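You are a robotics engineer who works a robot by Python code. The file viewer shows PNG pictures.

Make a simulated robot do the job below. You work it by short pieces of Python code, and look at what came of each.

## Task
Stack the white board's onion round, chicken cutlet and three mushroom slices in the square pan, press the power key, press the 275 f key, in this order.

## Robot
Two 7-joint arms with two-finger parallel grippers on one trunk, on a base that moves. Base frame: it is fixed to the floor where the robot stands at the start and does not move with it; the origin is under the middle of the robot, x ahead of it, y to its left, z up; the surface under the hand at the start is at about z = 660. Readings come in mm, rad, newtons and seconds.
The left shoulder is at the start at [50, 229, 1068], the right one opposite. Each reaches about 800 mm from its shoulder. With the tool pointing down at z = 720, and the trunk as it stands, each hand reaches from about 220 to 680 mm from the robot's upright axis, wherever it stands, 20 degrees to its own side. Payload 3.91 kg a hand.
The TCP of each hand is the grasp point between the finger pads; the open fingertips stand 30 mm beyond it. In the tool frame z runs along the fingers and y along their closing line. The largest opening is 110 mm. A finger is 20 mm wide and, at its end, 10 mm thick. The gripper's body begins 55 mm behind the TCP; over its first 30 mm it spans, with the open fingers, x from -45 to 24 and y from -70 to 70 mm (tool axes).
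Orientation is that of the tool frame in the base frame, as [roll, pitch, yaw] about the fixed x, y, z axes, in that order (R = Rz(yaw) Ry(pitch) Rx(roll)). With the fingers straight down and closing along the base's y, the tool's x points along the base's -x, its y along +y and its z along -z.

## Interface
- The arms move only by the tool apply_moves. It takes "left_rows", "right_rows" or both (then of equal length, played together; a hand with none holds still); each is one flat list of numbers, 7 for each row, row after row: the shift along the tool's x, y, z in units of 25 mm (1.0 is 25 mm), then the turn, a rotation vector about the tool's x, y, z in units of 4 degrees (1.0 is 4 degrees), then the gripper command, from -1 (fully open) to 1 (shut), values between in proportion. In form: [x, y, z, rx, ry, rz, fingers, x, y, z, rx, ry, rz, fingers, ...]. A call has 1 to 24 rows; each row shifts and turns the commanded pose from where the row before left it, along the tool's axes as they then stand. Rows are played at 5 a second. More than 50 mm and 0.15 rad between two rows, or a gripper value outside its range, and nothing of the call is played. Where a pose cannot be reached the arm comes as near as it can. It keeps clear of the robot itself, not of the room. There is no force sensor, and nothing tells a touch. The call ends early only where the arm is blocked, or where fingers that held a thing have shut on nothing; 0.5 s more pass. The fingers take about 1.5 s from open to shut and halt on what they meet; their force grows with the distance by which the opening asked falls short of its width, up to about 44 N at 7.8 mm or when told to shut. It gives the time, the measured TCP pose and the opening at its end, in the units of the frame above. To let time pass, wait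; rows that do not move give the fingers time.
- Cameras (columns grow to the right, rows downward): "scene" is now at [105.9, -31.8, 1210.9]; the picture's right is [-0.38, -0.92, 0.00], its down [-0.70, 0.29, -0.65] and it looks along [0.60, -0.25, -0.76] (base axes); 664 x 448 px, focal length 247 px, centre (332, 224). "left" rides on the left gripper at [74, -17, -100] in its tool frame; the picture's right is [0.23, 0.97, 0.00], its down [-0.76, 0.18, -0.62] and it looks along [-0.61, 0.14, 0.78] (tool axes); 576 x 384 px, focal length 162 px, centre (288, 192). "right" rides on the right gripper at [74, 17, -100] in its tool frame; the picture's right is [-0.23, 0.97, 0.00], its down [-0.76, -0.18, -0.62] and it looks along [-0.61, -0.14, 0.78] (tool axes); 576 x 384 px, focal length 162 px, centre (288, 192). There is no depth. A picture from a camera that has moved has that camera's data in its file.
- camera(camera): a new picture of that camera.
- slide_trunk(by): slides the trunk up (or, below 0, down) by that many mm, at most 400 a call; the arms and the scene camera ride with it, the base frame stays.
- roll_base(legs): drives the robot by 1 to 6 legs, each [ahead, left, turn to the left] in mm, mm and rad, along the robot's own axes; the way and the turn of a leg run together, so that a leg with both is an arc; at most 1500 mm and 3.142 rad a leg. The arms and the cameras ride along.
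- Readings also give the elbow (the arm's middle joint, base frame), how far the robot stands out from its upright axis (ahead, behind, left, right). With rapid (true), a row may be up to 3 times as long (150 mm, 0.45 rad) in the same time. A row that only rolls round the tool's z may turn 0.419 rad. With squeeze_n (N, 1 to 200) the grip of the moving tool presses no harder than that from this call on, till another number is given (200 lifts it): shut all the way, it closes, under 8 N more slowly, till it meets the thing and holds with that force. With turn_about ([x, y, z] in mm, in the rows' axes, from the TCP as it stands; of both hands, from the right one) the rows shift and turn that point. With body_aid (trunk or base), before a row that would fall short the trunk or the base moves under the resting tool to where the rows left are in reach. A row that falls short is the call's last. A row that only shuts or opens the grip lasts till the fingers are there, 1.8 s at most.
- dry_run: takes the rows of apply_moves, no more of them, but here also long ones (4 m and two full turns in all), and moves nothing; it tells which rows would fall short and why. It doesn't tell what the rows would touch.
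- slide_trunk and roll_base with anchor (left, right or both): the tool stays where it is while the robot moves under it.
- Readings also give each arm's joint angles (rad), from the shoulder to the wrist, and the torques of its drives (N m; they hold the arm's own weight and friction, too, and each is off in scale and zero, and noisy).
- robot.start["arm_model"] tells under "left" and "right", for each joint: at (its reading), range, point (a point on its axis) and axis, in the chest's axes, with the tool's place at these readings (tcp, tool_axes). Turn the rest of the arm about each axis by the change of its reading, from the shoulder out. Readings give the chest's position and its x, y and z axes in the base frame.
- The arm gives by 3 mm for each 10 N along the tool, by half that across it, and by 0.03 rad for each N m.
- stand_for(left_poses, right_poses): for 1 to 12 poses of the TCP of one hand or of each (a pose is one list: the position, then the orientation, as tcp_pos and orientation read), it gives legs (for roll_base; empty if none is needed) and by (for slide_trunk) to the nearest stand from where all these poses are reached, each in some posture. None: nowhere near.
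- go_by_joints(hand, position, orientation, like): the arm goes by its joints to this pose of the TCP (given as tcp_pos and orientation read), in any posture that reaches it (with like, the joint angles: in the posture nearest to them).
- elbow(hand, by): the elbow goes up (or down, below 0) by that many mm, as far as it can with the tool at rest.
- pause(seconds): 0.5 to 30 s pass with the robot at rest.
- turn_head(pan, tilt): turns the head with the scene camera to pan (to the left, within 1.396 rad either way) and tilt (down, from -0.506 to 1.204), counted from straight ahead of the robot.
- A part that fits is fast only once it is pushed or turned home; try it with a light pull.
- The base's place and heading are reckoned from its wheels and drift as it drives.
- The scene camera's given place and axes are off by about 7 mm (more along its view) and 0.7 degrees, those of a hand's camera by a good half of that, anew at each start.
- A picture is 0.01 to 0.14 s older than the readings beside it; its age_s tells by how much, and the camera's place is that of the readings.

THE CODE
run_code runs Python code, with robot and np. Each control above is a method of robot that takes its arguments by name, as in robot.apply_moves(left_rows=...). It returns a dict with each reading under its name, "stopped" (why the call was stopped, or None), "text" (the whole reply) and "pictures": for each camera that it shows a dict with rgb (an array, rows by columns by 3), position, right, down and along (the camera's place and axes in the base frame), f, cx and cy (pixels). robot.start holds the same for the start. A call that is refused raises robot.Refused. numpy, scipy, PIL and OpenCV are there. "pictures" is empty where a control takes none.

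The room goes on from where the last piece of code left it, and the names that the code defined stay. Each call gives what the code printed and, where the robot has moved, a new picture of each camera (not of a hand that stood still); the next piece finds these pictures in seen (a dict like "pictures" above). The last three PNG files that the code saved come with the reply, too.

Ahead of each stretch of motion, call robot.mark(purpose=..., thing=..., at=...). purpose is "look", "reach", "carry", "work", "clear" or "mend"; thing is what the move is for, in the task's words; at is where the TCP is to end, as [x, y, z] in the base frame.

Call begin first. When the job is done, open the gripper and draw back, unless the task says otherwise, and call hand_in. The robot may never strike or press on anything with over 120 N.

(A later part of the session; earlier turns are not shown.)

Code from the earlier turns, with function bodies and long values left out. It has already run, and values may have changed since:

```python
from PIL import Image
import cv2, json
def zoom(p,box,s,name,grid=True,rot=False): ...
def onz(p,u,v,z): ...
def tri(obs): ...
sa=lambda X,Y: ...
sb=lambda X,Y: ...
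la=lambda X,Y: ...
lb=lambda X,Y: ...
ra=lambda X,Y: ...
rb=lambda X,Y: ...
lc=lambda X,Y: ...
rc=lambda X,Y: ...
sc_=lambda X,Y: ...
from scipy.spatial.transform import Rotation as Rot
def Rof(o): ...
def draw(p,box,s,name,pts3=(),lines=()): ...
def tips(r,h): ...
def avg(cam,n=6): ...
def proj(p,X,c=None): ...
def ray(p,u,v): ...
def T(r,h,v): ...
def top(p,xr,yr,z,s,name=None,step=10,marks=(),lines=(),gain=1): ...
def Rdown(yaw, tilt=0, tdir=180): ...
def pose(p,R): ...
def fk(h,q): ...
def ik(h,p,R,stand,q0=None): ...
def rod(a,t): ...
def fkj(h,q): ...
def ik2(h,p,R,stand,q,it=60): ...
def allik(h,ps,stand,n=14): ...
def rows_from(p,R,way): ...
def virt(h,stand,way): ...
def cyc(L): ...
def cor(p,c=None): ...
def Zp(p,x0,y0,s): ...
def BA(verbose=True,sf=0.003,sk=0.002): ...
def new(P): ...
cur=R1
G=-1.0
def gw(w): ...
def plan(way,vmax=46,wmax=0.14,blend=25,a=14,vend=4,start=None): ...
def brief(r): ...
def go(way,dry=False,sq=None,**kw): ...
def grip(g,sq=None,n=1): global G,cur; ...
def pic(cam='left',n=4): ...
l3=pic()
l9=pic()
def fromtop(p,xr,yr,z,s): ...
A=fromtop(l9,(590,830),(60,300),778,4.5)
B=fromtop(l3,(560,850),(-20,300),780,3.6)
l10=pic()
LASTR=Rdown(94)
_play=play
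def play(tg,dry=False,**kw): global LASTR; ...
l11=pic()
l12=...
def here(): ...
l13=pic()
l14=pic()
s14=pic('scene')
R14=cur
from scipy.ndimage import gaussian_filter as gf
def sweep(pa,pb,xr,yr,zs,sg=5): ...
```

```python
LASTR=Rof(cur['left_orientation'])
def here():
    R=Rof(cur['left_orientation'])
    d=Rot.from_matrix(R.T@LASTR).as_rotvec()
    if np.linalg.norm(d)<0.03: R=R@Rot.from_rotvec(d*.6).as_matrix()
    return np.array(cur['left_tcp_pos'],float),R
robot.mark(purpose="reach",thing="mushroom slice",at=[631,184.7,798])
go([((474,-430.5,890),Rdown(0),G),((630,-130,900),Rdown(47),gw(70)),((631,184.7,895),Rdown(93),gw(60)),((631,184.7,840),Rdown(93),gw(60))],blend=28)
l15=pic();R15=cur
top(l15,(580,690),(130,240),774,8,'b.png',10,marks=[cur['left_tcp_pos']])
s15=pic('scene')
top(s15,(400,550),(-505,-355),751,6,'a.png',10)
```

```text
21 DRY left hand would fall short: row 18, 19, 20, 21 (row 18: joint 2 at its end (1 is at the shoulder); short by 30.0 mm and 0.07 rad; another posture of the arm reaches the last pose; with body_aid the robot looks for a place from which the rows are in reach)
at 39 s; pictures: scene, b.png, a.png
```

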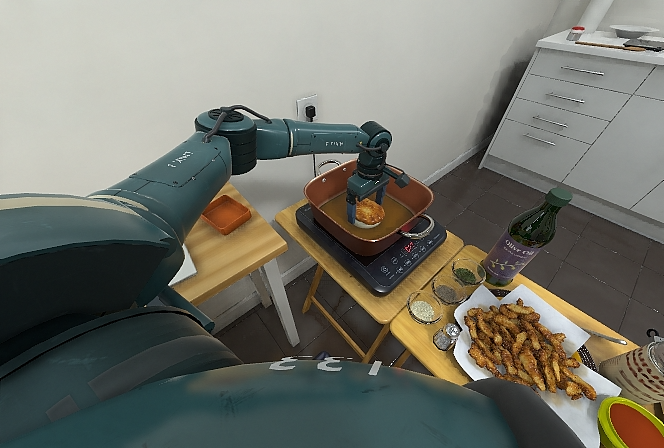

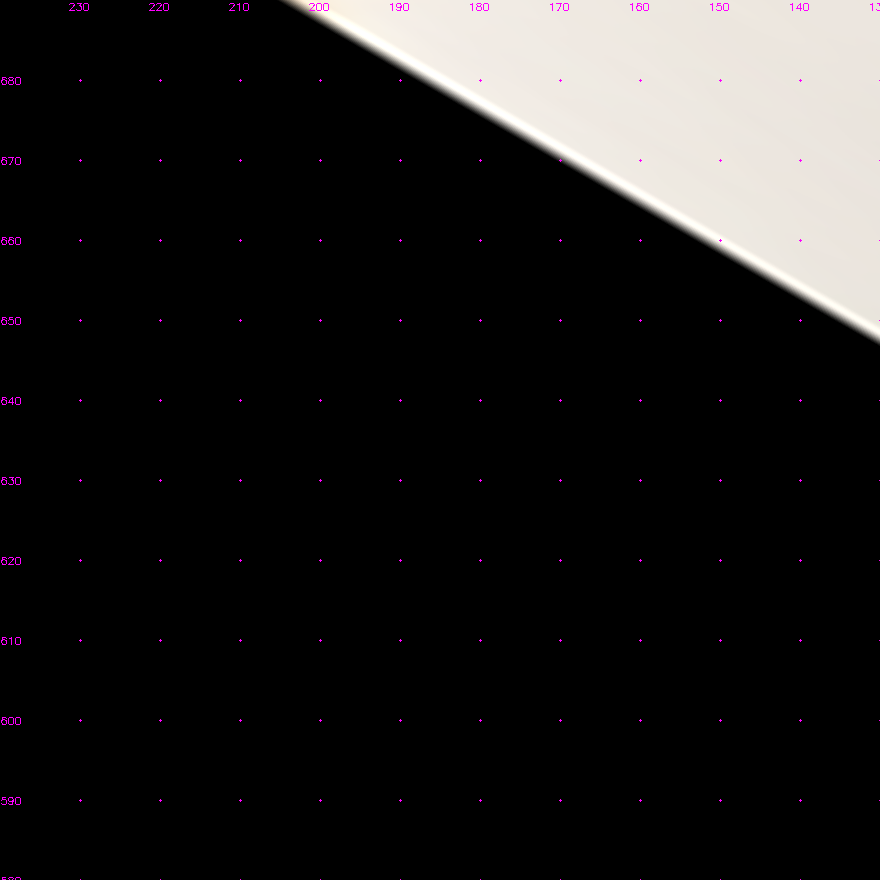

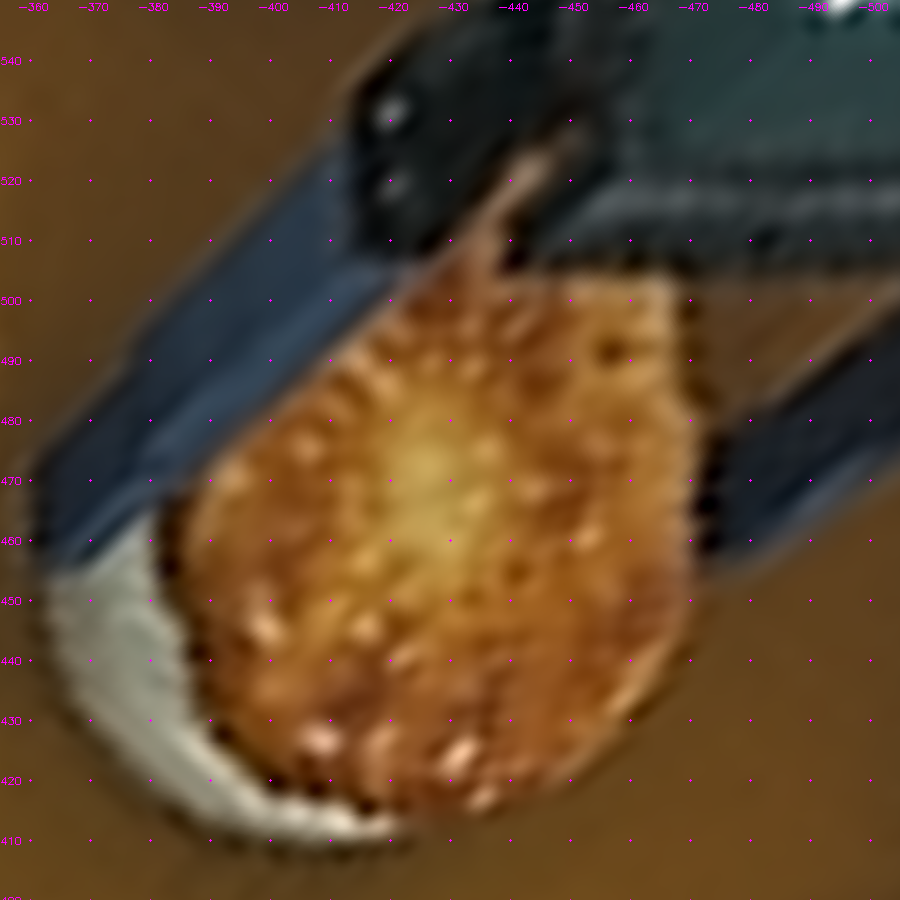

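```python
up=((474,-430.5,885),Rdown(0),G)
def test(way,dz=0,dh=0):
    p,R=here();c=np.array([85,60,0.]);Z=rod([0,0,1],np.radians(-dh))
    w=[up]+[(Z@(np.array(a)-c)+c-[0,0,dz],Z@b,G) for a,b in way]
    print(dz,dh,robot.dry_run(left_rows=rows_from(p,R,w))['text'][:170])
W=[((620,-200,885),Rdown(35)),((650,90,850),Rdown(85)),((631,184.7,825),Rdown(93)),((631,184.7,798),Rdown(93)),((631,184.7,825),Rdown(93)),((650,90,850),Rdown(95)),((600,-200,885),Rdown(105)),((462,-410,885),Rdown(120)),((462,-410,786),Rdown(120))]
for dz,dh in[(0,0),(40,0),(80,0),(0,5),(0,8)]: test(W,dz,dh)
test([((620,-200,885),Rdown(50)),((772,100,840),Rdown(140)),((772,100,798),Rdown(140)),((620,-200,885),Rdown(90)),((462,-450,885),Rdown(60)),((462,-450,786),Rdown(60))])
test([((620,-200,885),Rdown(-10)),((772,100,840),Rdown(-42)),((772,100,798),Rdown(-42))])
test([((620,-200,885),Rdown(0)),((795,8,840),Rdown(-10)),((795,8,798),Rdown(-10))])
```

```text
0 0 every row is in reach
40 0 every row is in reach
80 0 every row is in reach
0 5 every row is in reach
0 8 every row is in reach
0 0 every row is in reach
0 0 left hand would fall short: row 3, 4 (row 3: joint 7 at its end (1 is at the shoulder); short by 19.0 mm and 0.035 rad; another posture of the arm reaches the last pose; 
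0 0 every row is in reach
at 39 s; pictures: scene
```

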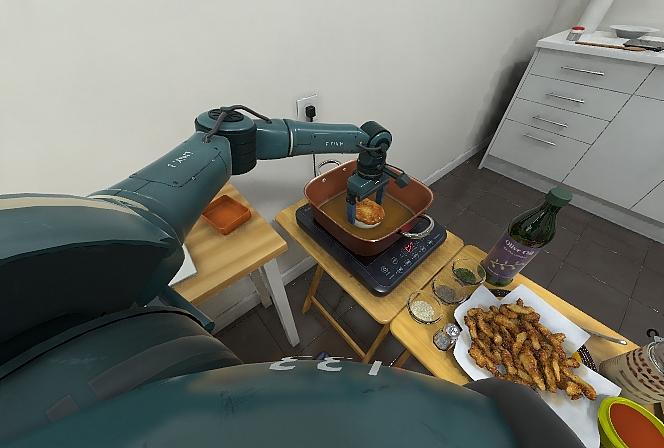

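```python
for dy in (6,12): test([((620,-200,885),Rdown(35)),((650,90,850),Rdown(85)),((631,184.7+dy,825),Rdown(93)),((631,184.7+dy,798),Rdown(93))])
robot.mark(purpose="reach",thing="mushroom slice",at=[631,184.7,798])
if go([((474,-430.5,890),Rdown(0),G),((625,-200,890),Rdown(35),gw(80)),((650,80,852),Rdown(80),gw(60)),((631,184,826),Rdown(93),gw(60))],blend=28):
    l15=pic();R15=cur
    top(l15,(580,690),(130,240),774,8,'b.png',10,marks=[cur['left_tcp_pos']])
    s15=pic('scene')
    top(s15,(400,550),(-505,-355),751,6,'a.png',10)
```

```text
0 0 every row is in reach
0 0 every row is in reach
20 rows
t 43.8 stop None tcp [626.1, 185.1, 826.9] yaw 93.0 z-axis [ 0.     0.002 -1.   ] open 60.4 
 q [0.876, 2.557, -1.77, 2.126, -1.302, 0.787, -0.82] tq [-5.35, 6.27, 4.01, -1.33, 0.06, -0.07, -0.15] elbow [448.9, 309.2, 1223.6] chest [85.7, 60.7, 1068.5]
at 44 s; pictures: scene, left, b.png, a.png
```

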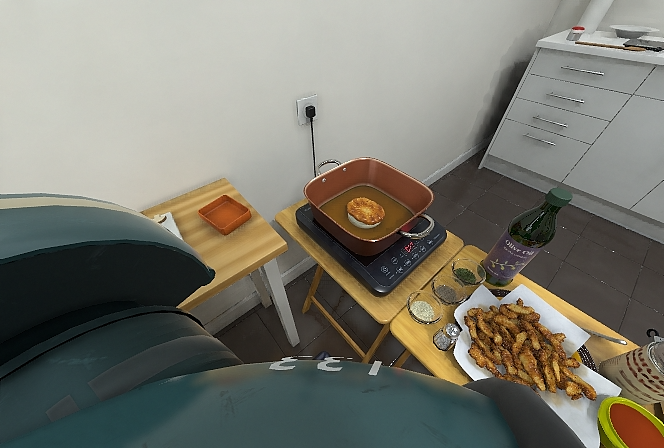

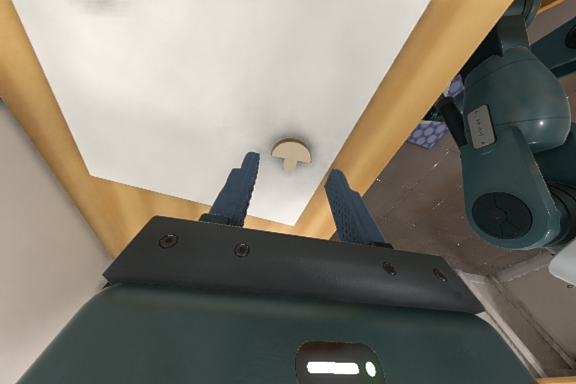

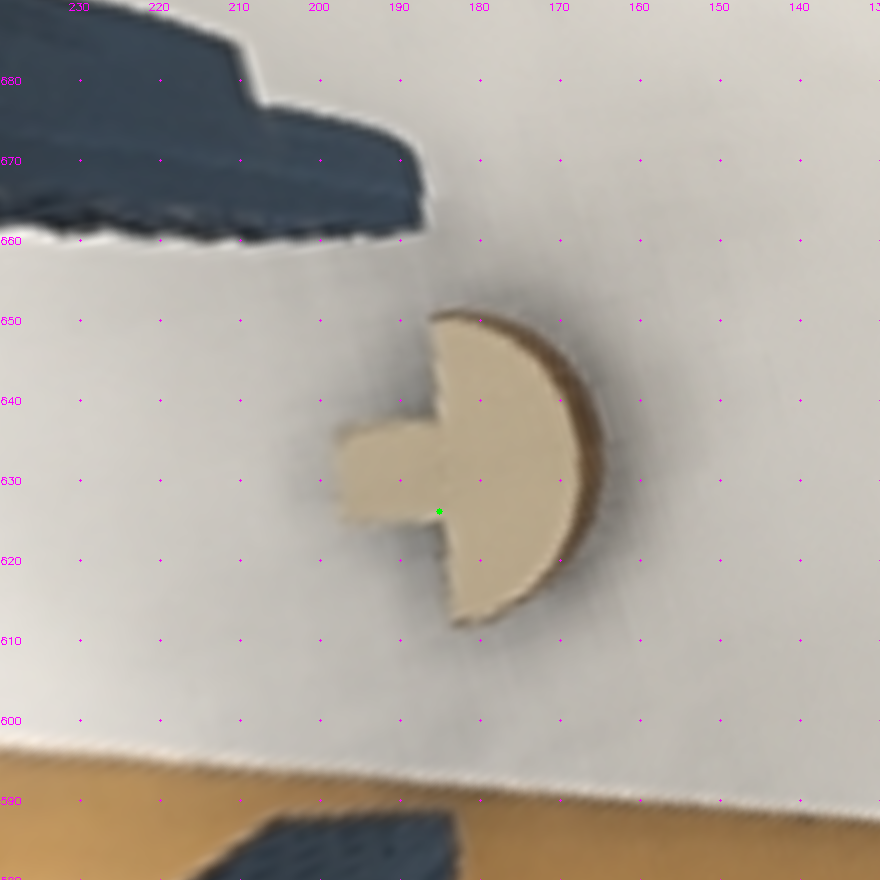

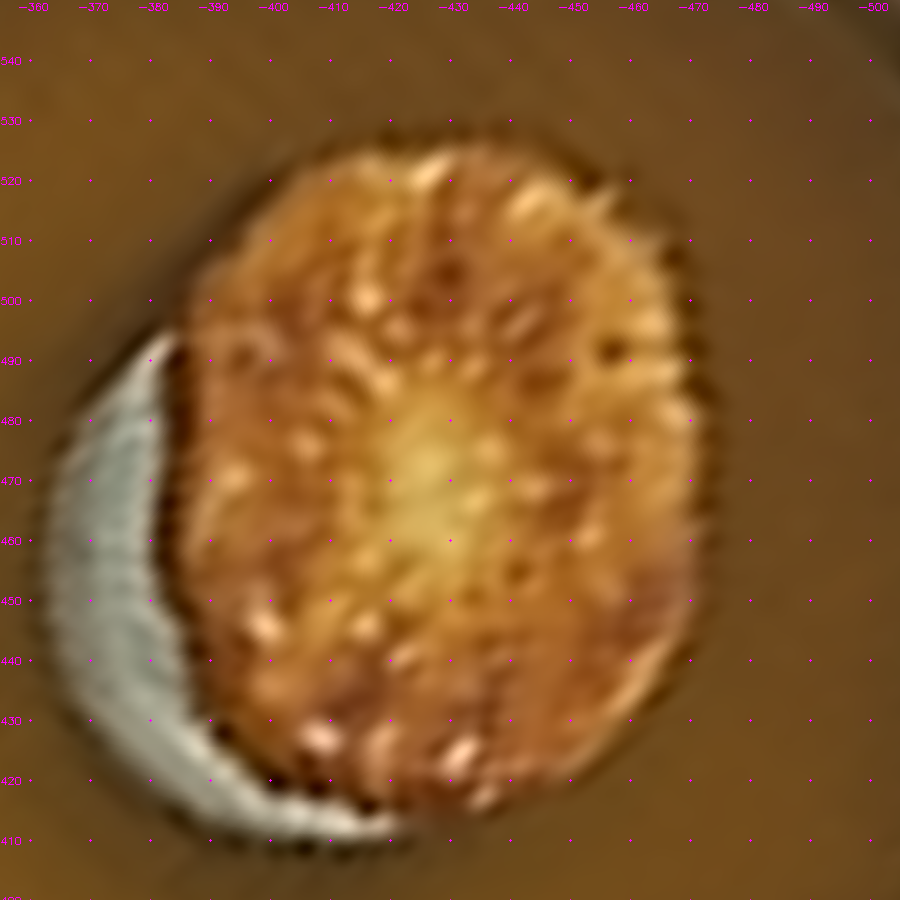

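```python
robot.mark(purpose="reach",thing="mushroom slice",at=[631.3,183.5,798])
if go([((631.3,183.5,812),Rdown(94),G),((631.3,183.5,798),Rdown(94),G)],vmax=11,blend=5,vend=3):
    l16=pic();R16=cur
    top(l16,(580,690),(130,240),774,8,'b.png',10,marks=[cur['left_tcp_pos']])
```

```text
4 rows
t 44.9 stop None tcp [634.1, 184.0, 800.0] yaw 94.0 z-axis [ 0.001  0.003 -1.   ] open 60.4 
 q [0.883, 2.473, -1.831, 2.079, -1.339, 0.726, -0.775] tq [-4.11, 5.46, 2.85, -0.75, -0.03, -0.13, -0.13] elbow [470.0, 304.3, 1211.4] chest [83.9, 59.1, 1068.0]
at 45 s; pictures: scene, left, b.png
```

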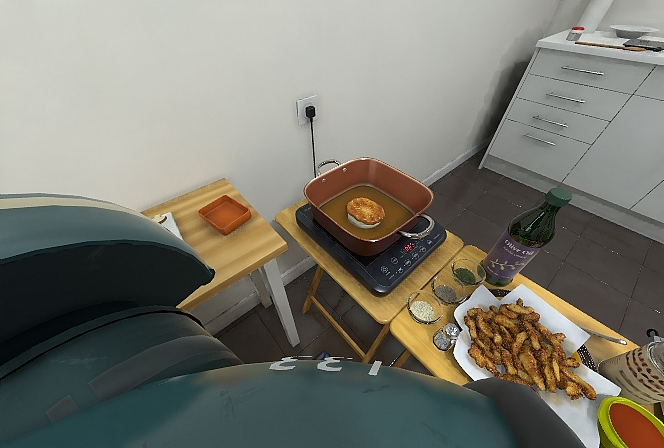

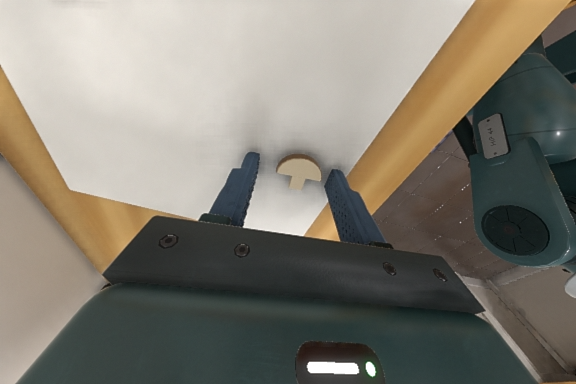

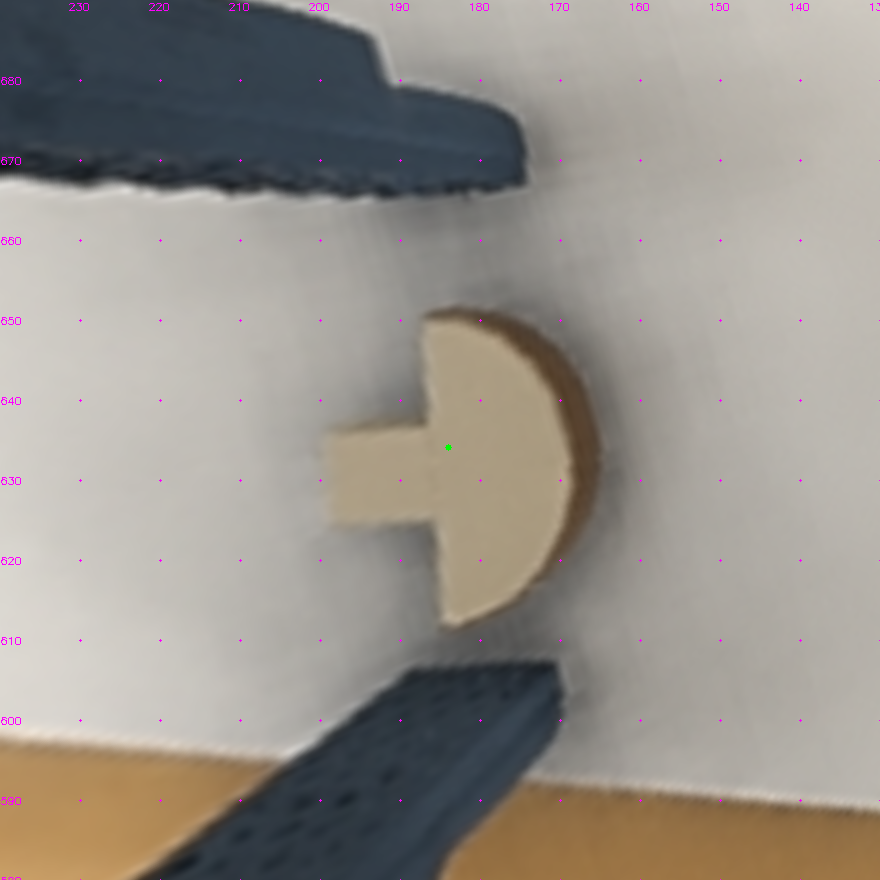

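```python
play([(np.array([630.8,184,798]),Rdown(94),gw(52))],squeeze_n=8)
grip(1,sq=8);Rg3=cur;l17=pic()
top(l17,(580,690),(130,240),774,8,'b.png',10,marks=[cur['left_tcp_pos']])
```

```text
1 rows
t 45.7 stop None tcp [631.8, 183.1, 799.9] yaw 94.1 z-axis [ 0.001 -0.003 -1.   ] open 54.2 
 q [0.883, 2.48, -1.836, 2.089, -1.34, 0.721, -0.773] tq [-4.54, 4.71, 1.37, -0.48, -0.13, -0.3, -0.07] elbow [469.3, 303.7, 1210.1] chest [83.8, 59.0, 1067.8]
t 47.3 stop None tcp [631.3, 183.2, 799.9] yaw 94.2 z-axis [ 0.001 -0.001 -1.   ] open 37.4 
 q [0.88, 2.478, -1.834, 2.091, -1.342, 0.719, -0.766] tq [-4.1, 3.78, 1.81, -1.14, -0.13, -0.21, -0.11] elbow [467.9, 302.4, 1213.5] chest [83.7, 59.0, 1067.8]
at 47 s; pictures: scene, left, b.png
```

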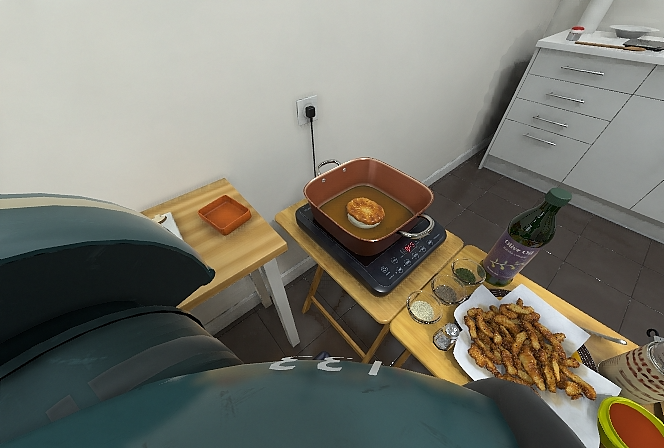

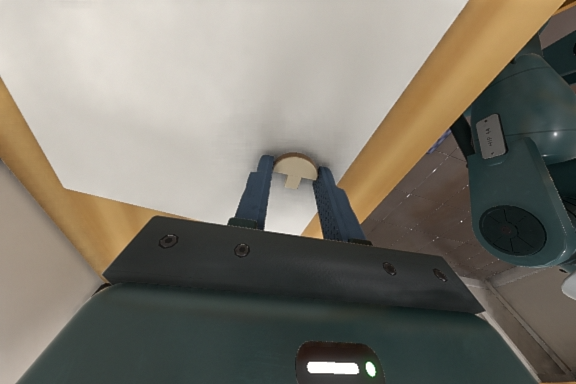

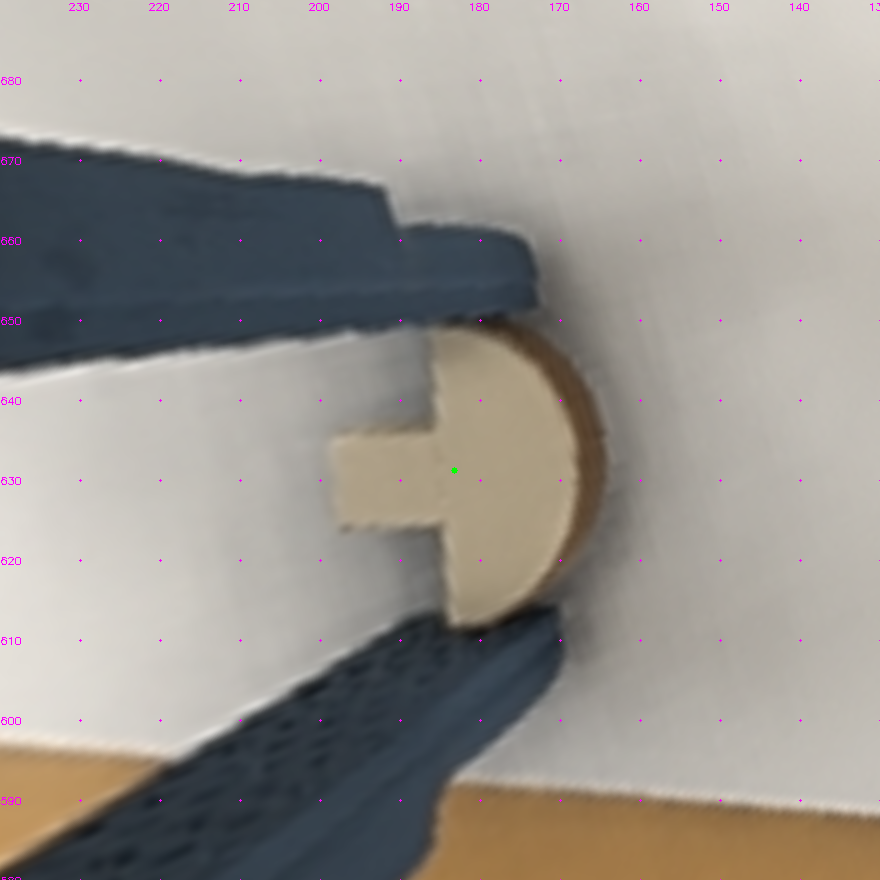

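```python
CC=np.array([473,-430.])
slot=lambda a:CC+22*np.array([np.cos(np.radians(a)),np.sin(np.radians(a))])
t=slot(120)
robot.mark(purpose="carry",thing="mushroom slice",at=[*map(float,t),788])
if go([((632,181,835),Rdown(94),1),((650,70,862),Rdown(97),1),((600,-190,892),Rdown(108),1),((*t,892),Rdown(120),1),((*t,815),Rdown(120),1)],blend=22):
    l18=pic();s18=pic('scene');R18=cur
    top(l18,(400,550),(-505,-355),753,6,'b.png',10,marks=[cur['left_tcp_pos'],CC])
    draw(s18,(320,160,420,245),10,'a.png',lines=tips(R18,'left'))
```

```text
20 rows
t 51.8 stop None tcp [461.7, -411.5, 811.4] yaw 119.7 z-axis [ 0.002  0.001 -1.   ] open 37.3 
 q [1.216, 0.618, -1.192, 1.297, -1.895, 1.653, 0.86] tq [14.69, 2.05, 5.59, 2.36, -0.09, -0.04, -0.03] elbow [542.0, -124.3, 982.6] chest [85.3, 59.8, 1068.3]
at 52 s; pictures: scene, left, b.png, a.png
```

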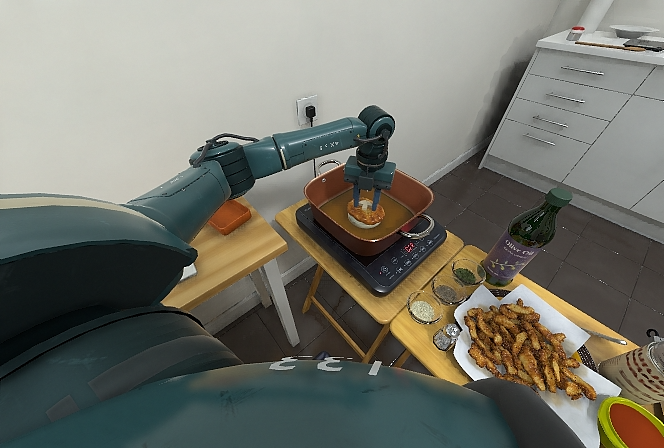

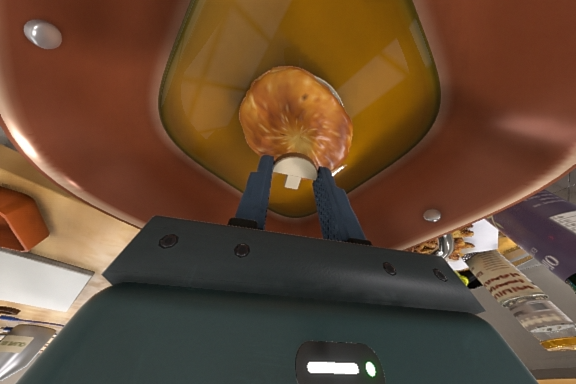

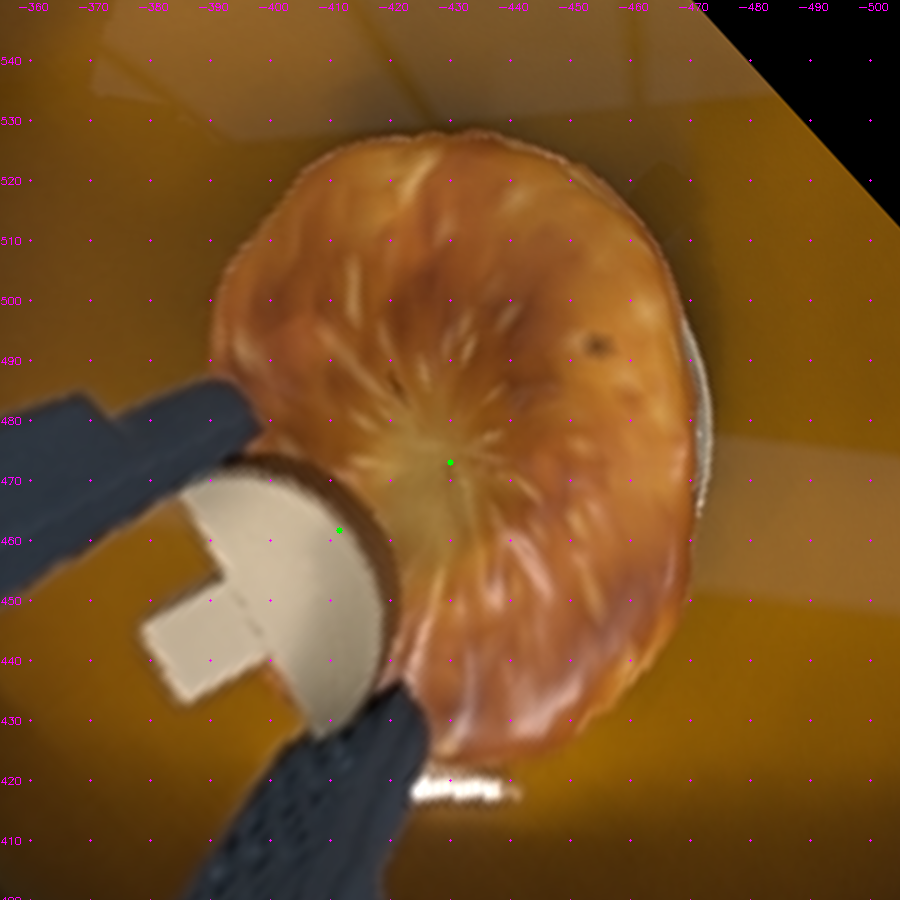

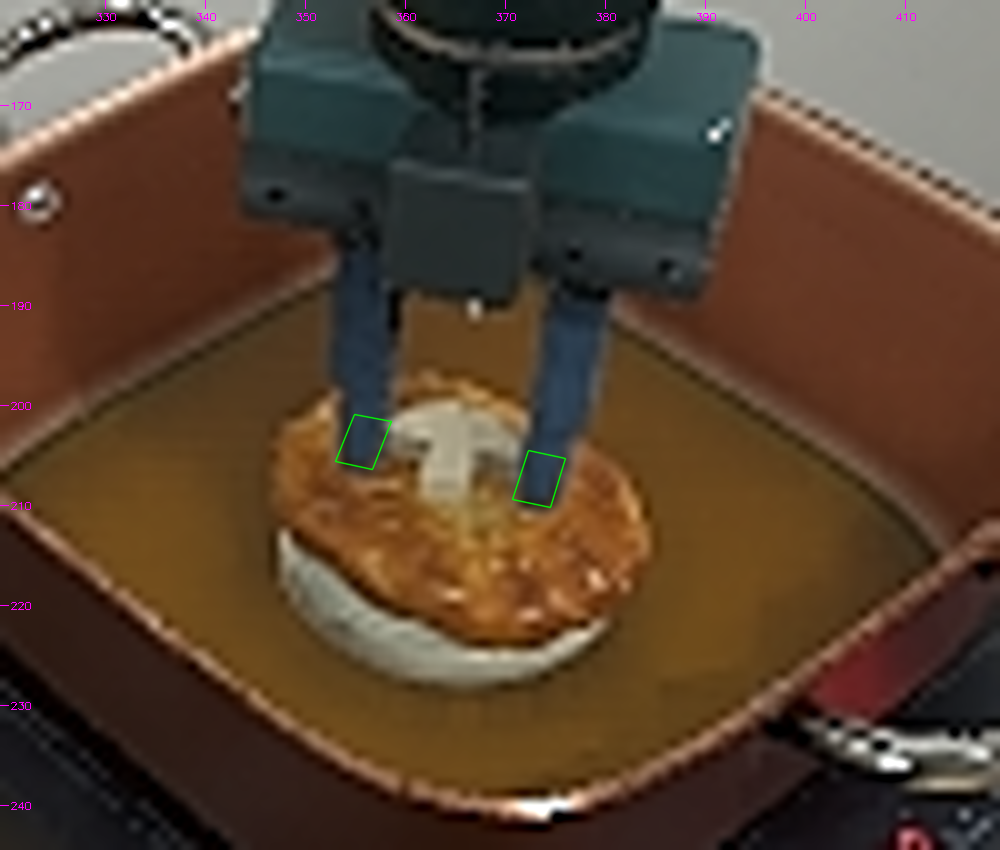

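```python
CC=np.array([472.5,-429.5]);t=slot(120)
robot.mark(purpose="carry",thing="mushroom slice",at=[*map(float,t),787])
go([((*t,787),Rdown(120),1)],vmax=10,vend=2)
l19=pic();R19=cur
robot.mark(purpose="clear",thing="mushroom slice",at=[*map(float,t),787])
grip(gw(58))
l20=pic();s20=pic('scene');R20=cur
top(l20,(400,550),(-505,-355),761,6,'b.png',10,marks=[cur['left_tcp_pos'],CC])
Image.fromarray(np.hstack([cv2.resize(p['rgb'][135:205,255:335],None,fx=5,fy=5,interpolation=cv2.INTER_CUBIC) for p in (l18,l19,l20)])).save('c.png')
top(l3,(730,830),(-30,140),774,6,'a.png',10)
```

```text
3 rows
t 52.8 stop None tcp [459.4, -411.7, 786.2] yaw 119.7 z-axis [ 0.002  0.001 -1.   ] open 37.3 
 q [1.18, 0.611, -1.206, 1.286, -1.915, 1.606, 0.859] tq [14.9, 1.74, 5.41, 1.86, 0.02, -0.08, -0.14] elbow [542.5, -123.1, 974.3] chest [85.4, 59.8, 1068.3]
t 53.4 stop None tcp [459.4, -411.7, 786.2] yaw 120.2 z-axis [ 0.001  0.003 -1.   ] open 58.1 
 q [1.18, 0.611, -1.206, 1.286, -1.916, 1.606, 0.867] tq [14.34, 1.55, 5.82, 1.91, -0.06, -0.01, -0.08] elbow [542.5, -123.1, 974.3] chest [85.3, 59.8, 1068.2]
at 53 s; pictures: scene, left, b.png, c.png, a.png
```

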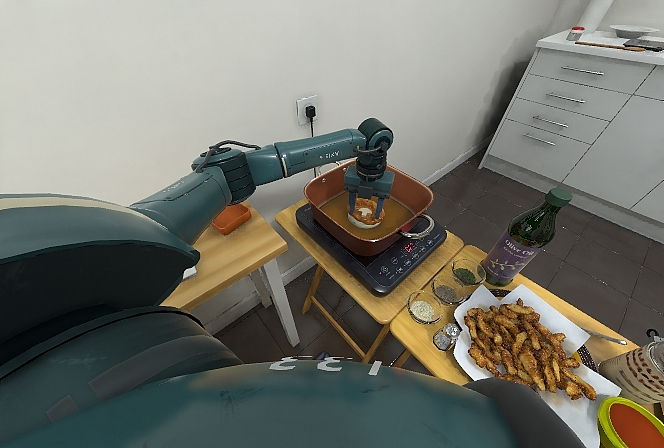

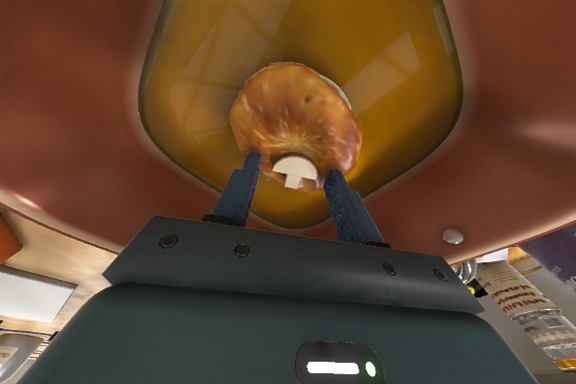

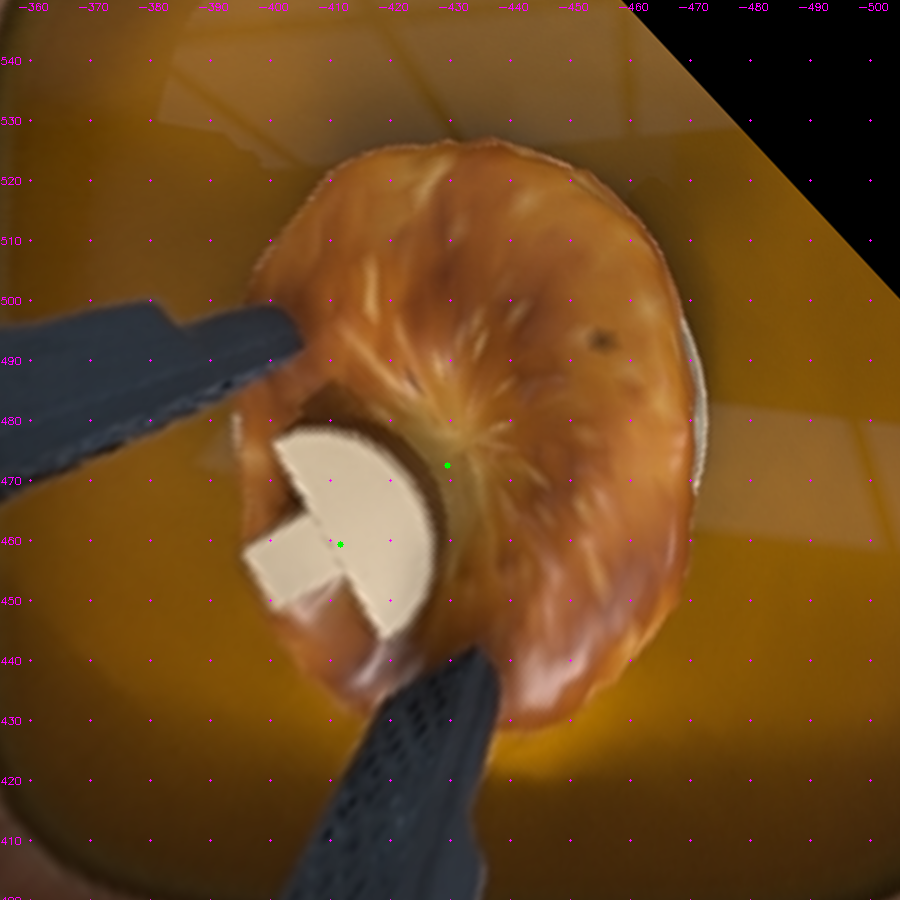

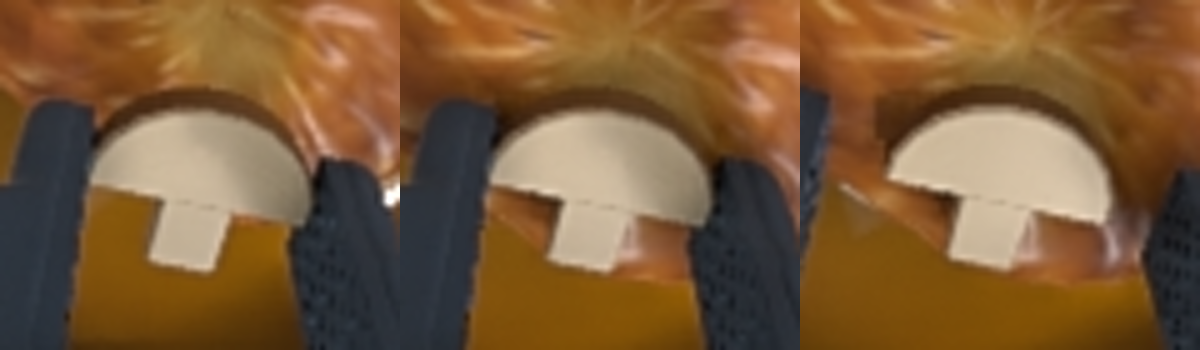

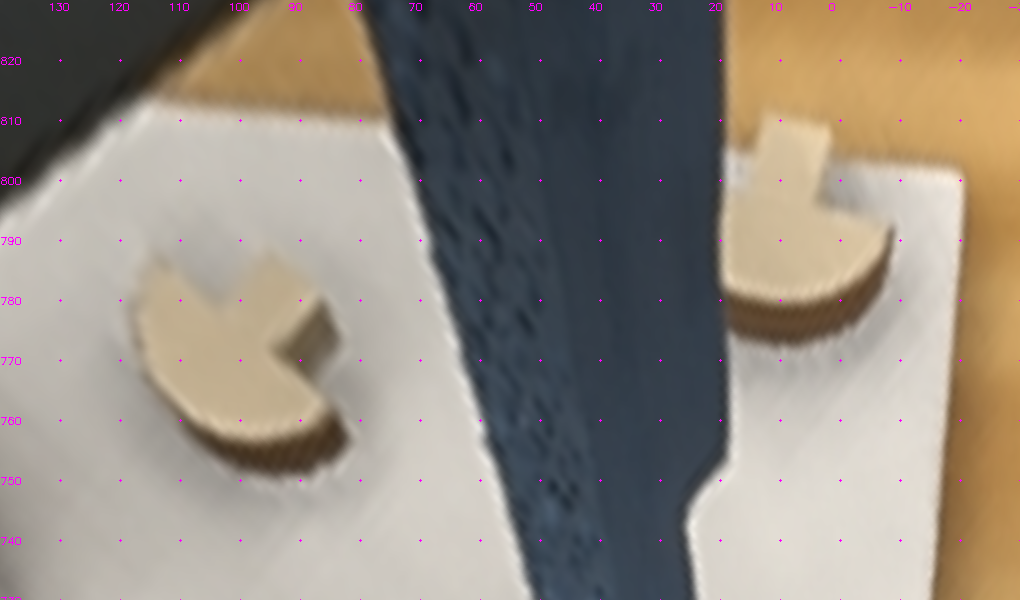

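```python
p=here()[0]
robot.mark(purpose="reach",thing="mushroom slice",at=[774,100.5,798.5])
if go([((p[0],p[1],890),Rdown(120),G),((610,-210,890),Rdown(128),gw(60)),((774,100.5,865),Rdown(138),gw(60)),((774,100.5,828),Rdown(138),gw(60))],blend=24):
    l21=pic();R21=cur
    top(l21,(720,830),(45,155),774,8,'b.png',10,marks=[cur['left_tcp_pos']])
```

```text
19 rows
t 57.7 stop None tcp [776.1, 101.4, 828.9] yaw 137.8 z-axis [ 0.008 -0.003 -1.   ] open 61.1 
 q [1.086, 2.114, -1.571, 1.571, -1.307, 1.154, -0.033] tq [-1.79, 6.96, 5.42, -1.61, -0.02, -0.07, -0.04] elbow [552.1, 267.1, 1135.3] chest [85.4, 59.9, 1067.8]
at 58 s; pictures: scene, left, b.png
```

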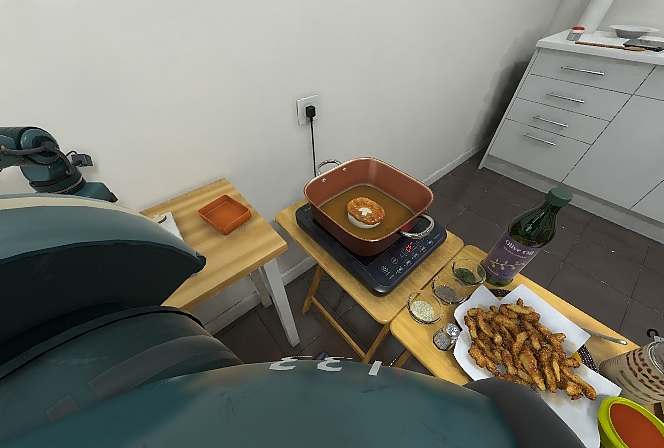

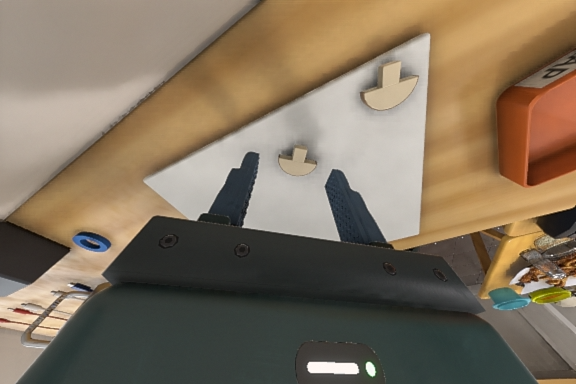

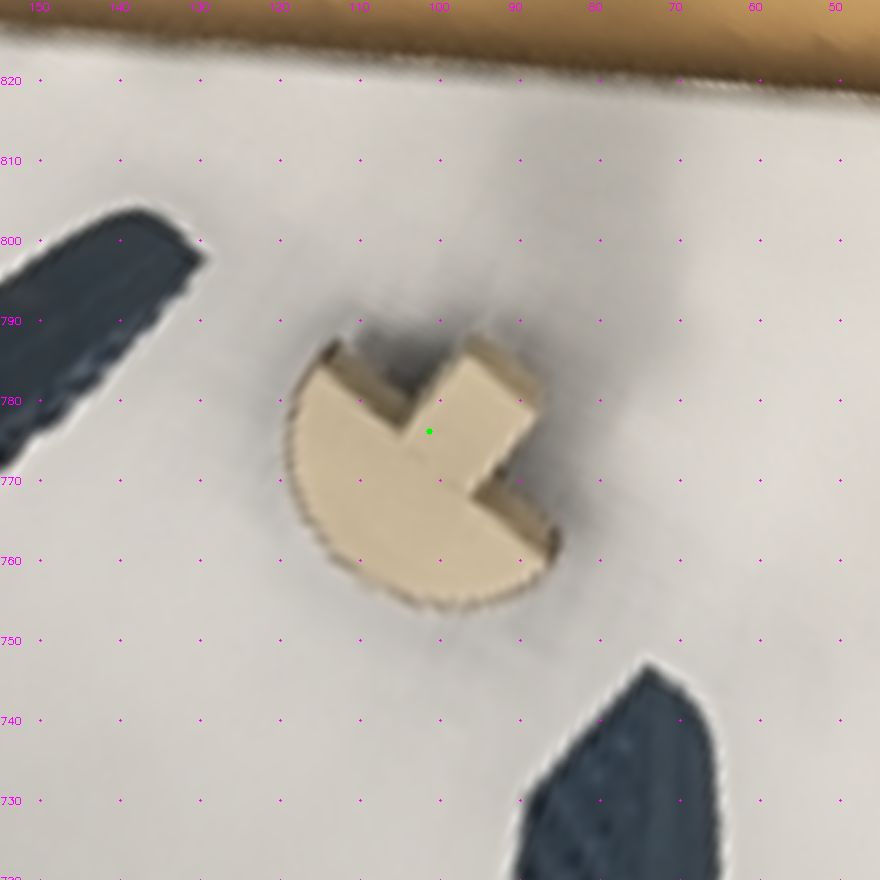

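```python
robot.mark(purpose="reach",thing="mushroom slice",at=[771.7,100.5,798.3])
if go([((771.7,100.5,812),Rdown(138.3),G),((771.7,100.5,798.3),Rdown(138.3),gw(55))],vmax=11,blend=5,vend=3):
    l22=pic();R22=cur
    top(l22,(720,830),(45,155),774,8,'b.png',10,marks=[cur['left_tcp_pos']])
    top(l21,(750,840),(-35,55),774,8,'a.png',10)
```

```text
4 rows
t 58.9 stop None tcp [770.6, 101.4, 800.4] yaw 138.5 z-axis [-0.002  0.001 -1.   ] open 54.9 
 q [1.114, 2.077, -1.663, 1.569, -1.325, 1.087, -0.007] tq [-1.64, 5.04, 4.29, -1.46, 0.04, -0.13, -0.12] elbow [558.0, 262.2, 1122.8] chest [84.9, 60.1, 1068.4]
at 59 s; pictures: scene, left, b.png, a.png
```

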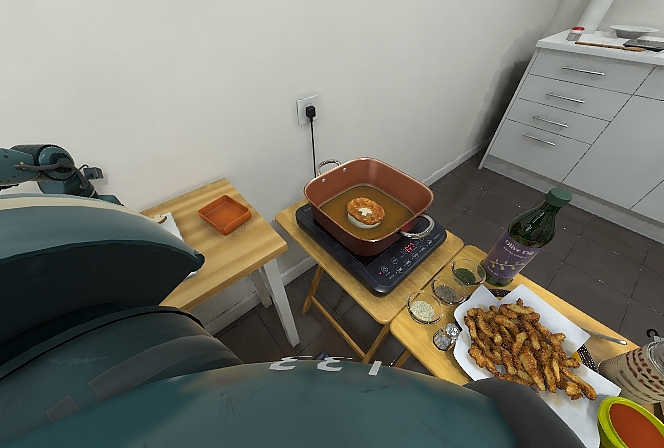

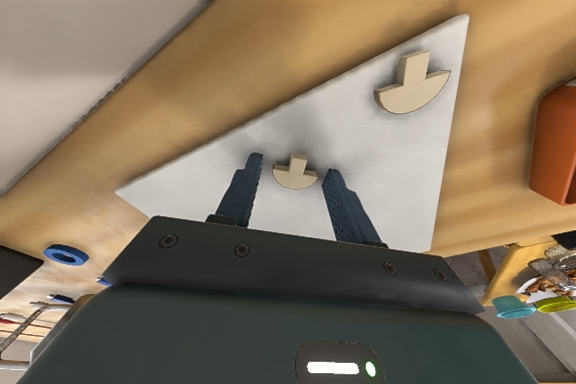

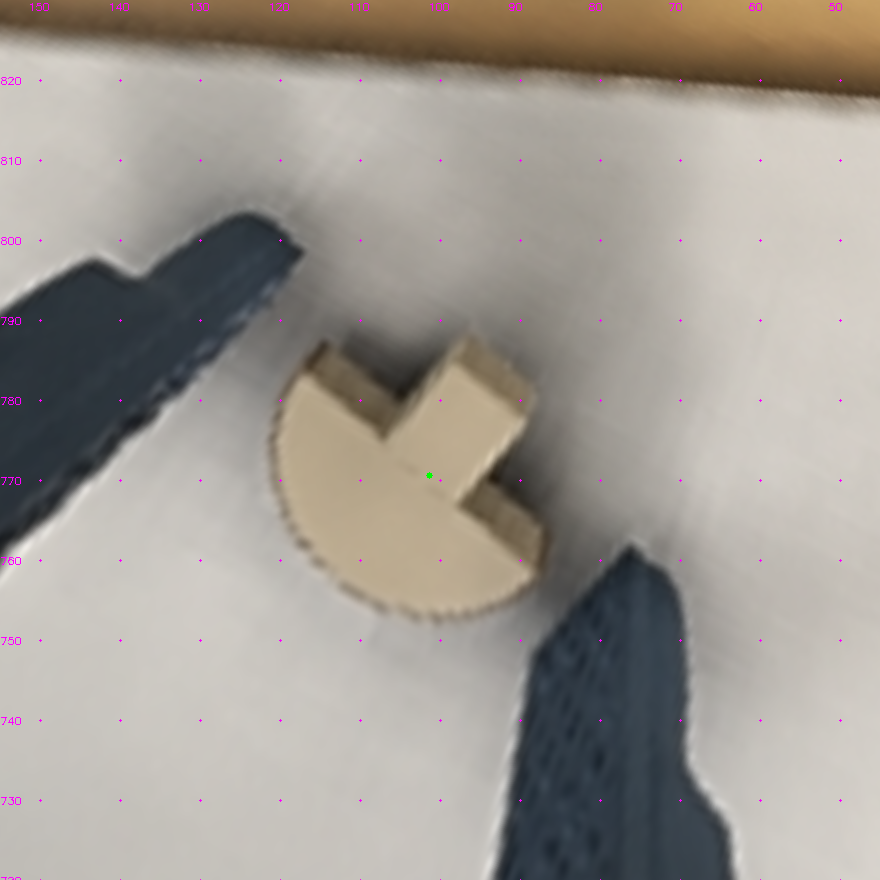

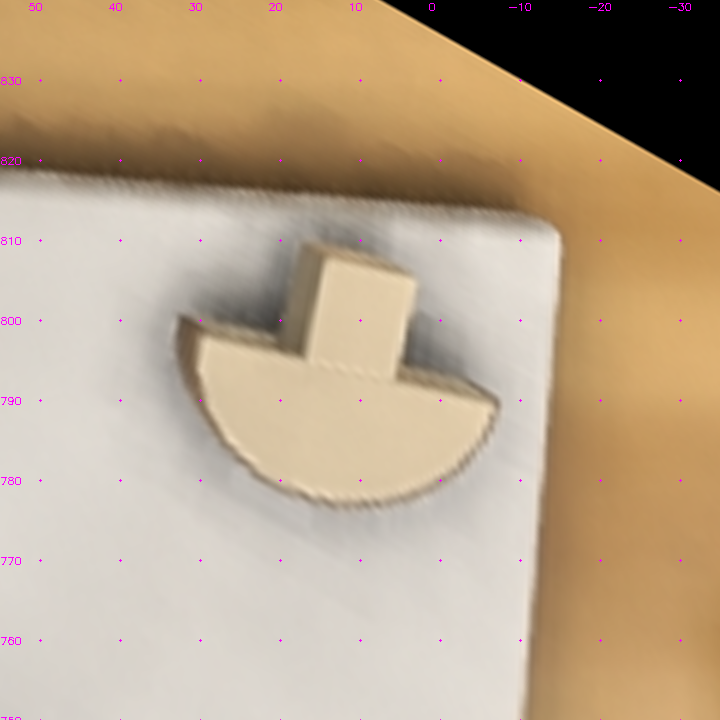

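```python
grip(1,sq=8);Rg4=cur;l23=pic()
slot=lambda a,r=22:CC+r*np.array([np.cos(np.radians(a)),np.sin(np.radians(a))])
t=slot(240,24)
if 34<cur['left_opening']<41:
    p=here()[0]
    robot.mark(purpose="carry",thing="mushroom slice",at=[*map(float,t),787])
    if go([((p[0],p[1],860),Rdown(138.3),1),((610,-200,892),Rdown(100),1),((*t,892),Rdown(60),1),((*t,815),Rdown(60),1)],blend=22):
        l24=pic();s24=pic('scene');R24=cur
        top(l24,(400,550),(-505,-355),762,6,'b.png',10,marks=[cur['left_tcp_pos'],CC])
        Image.fromarray(np.hstack([cv2.resize(p['rgb'][135:205,255:335],None,fx=5,fy=5,interpolation=cv2.INTER_CUBIC) for p in (l22,l23,l24)])).save('c.png')
```

```text
t 60.4 stop None tcp [770.3, 100.0, 798.3] yaw 138.6 z-axis [ 0.001 -0.002 -1.   ] open 37.0 
 q [1.114, 2.08, -1.663, 1.573, -1.325, 1.084, -0.003] tq [-1.74, 5.37, 4.16, -0.86, -0.01, -0.04, -0.08] elbow [557.0, 266.5, 1125.2] chest [84.9, 59.8, 1068.3]
20 rows
t 64.7 stop None tcp [460.9, -450.5, 815.4] yaw 59.7 z-axis [ 0.001 -0.    -1.   ] open 37.0 
 q [1.278, 0.49, -1.208, 1.07, -1.901, 1.635, -0.278] tq [16.11, 1.33, 5.44, 1.59, 0.01, -0.04, -0.03] elbow [515.1, -154.9, 993.1] chest [84.9, 59.8, 1067.2]
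at 65 s; pictures: scene, left, b.png, c.png
```

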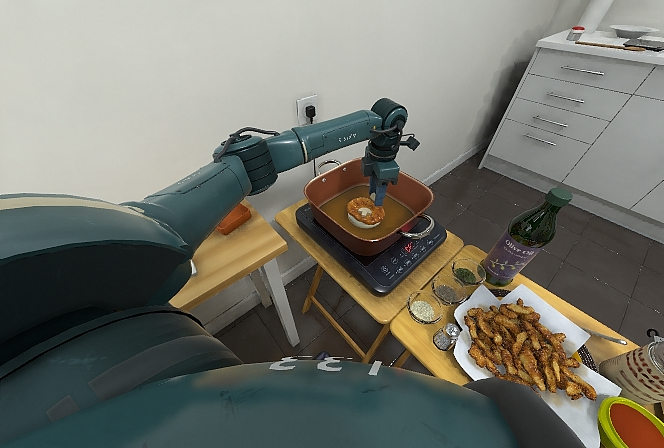

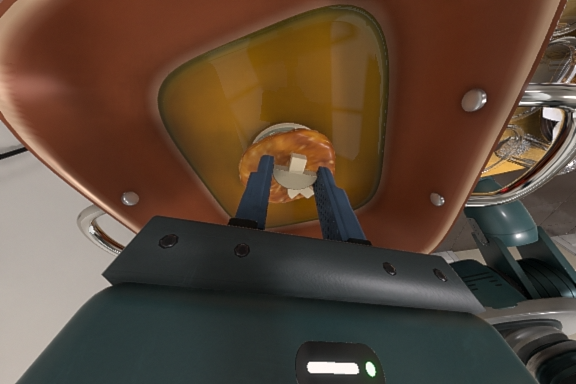

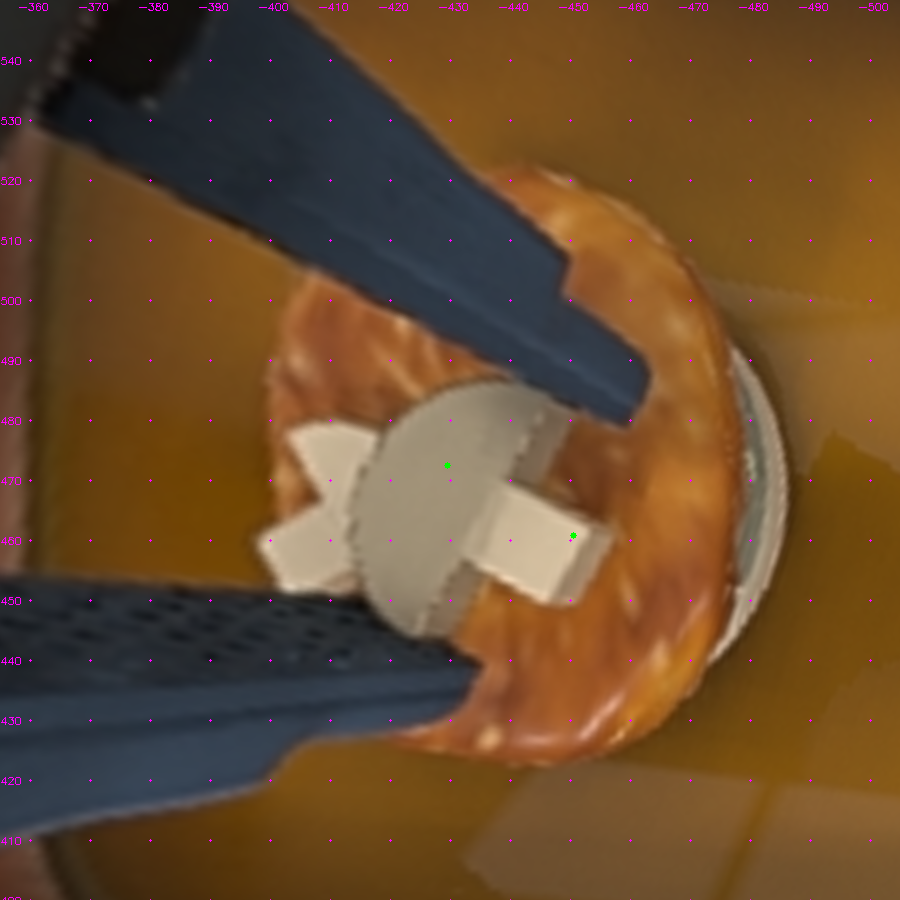

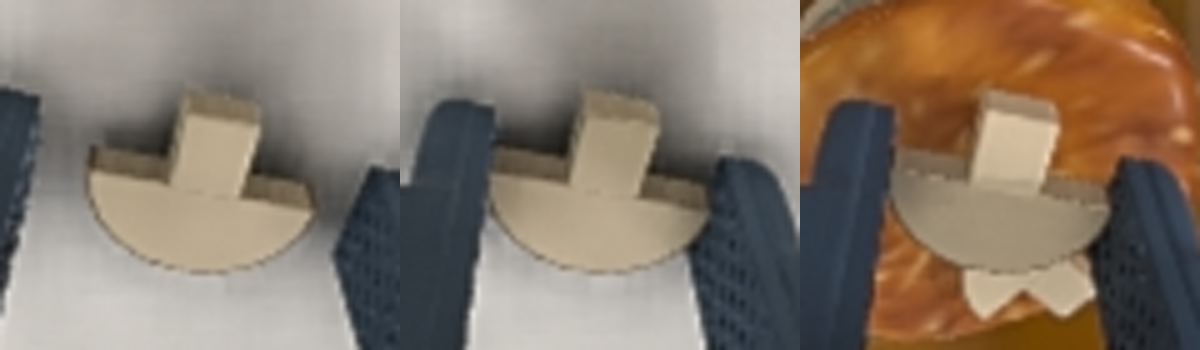

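```python
t=np.array([461.,-451.])
robot.mark(purpose="carry",thing="mushroom slice",at=[*map(float,t),786])
go([((*t,786),Rdown(60),1)],vmax=10,vend=2)
l25=pic();R25=cur
robot.mark(purpose="clear",thing="mushroom slice",at=[*map(float,t),786])
grip(gw(56))
l26=pic();s26=pic('scene');R26=cur
top(l26,(400,550),(-505,-355),761,6,'b.png',10,marks=[cur['left_tcp_pos'],CC])
Image.fromarray(np.hstack([cv2.resize(p['rgb'][135:225,255:335],None,fx=5,fy=5,interpolation=cv2.INTER_CUBIC) for p in (l24,l25,l26)])).save('c.png')
```

```text
4 rows
t 65.9 stop None tcp [460.3, -451.0, 784.6] yaw 59.7 z-axis [ 0.    -0.001 -1.   ] open 37.0 
 q [1.236, 0.478, -1.223, 1.04, -1.918, 1.576, -0.29] tq [16.05, 1.13, 5.02, 1.35, -0.03, -0.04, -0.1] elbow [514.9, -155.5, 982.3] chest [84.8, 59.9, 1067.3]
t 66.7 stop None tcp [460.2, -451.0, 784.5] yaw 60.0 z-axis [-0.001  0.001 -1.   ] open 56.1 
 q [1.236, 0.478, -1.223, 1.04, -1.918, 1.576, -0.284] tq [16.11, 1.38, 4.9, 1.63, -0.02, -0.06, -0.06] elbow [513.5, -153.0, 983.4] chest [84.8, 59.8, 1067.2]
at 67 s; pictures: scene, left, b.png, c.png
```

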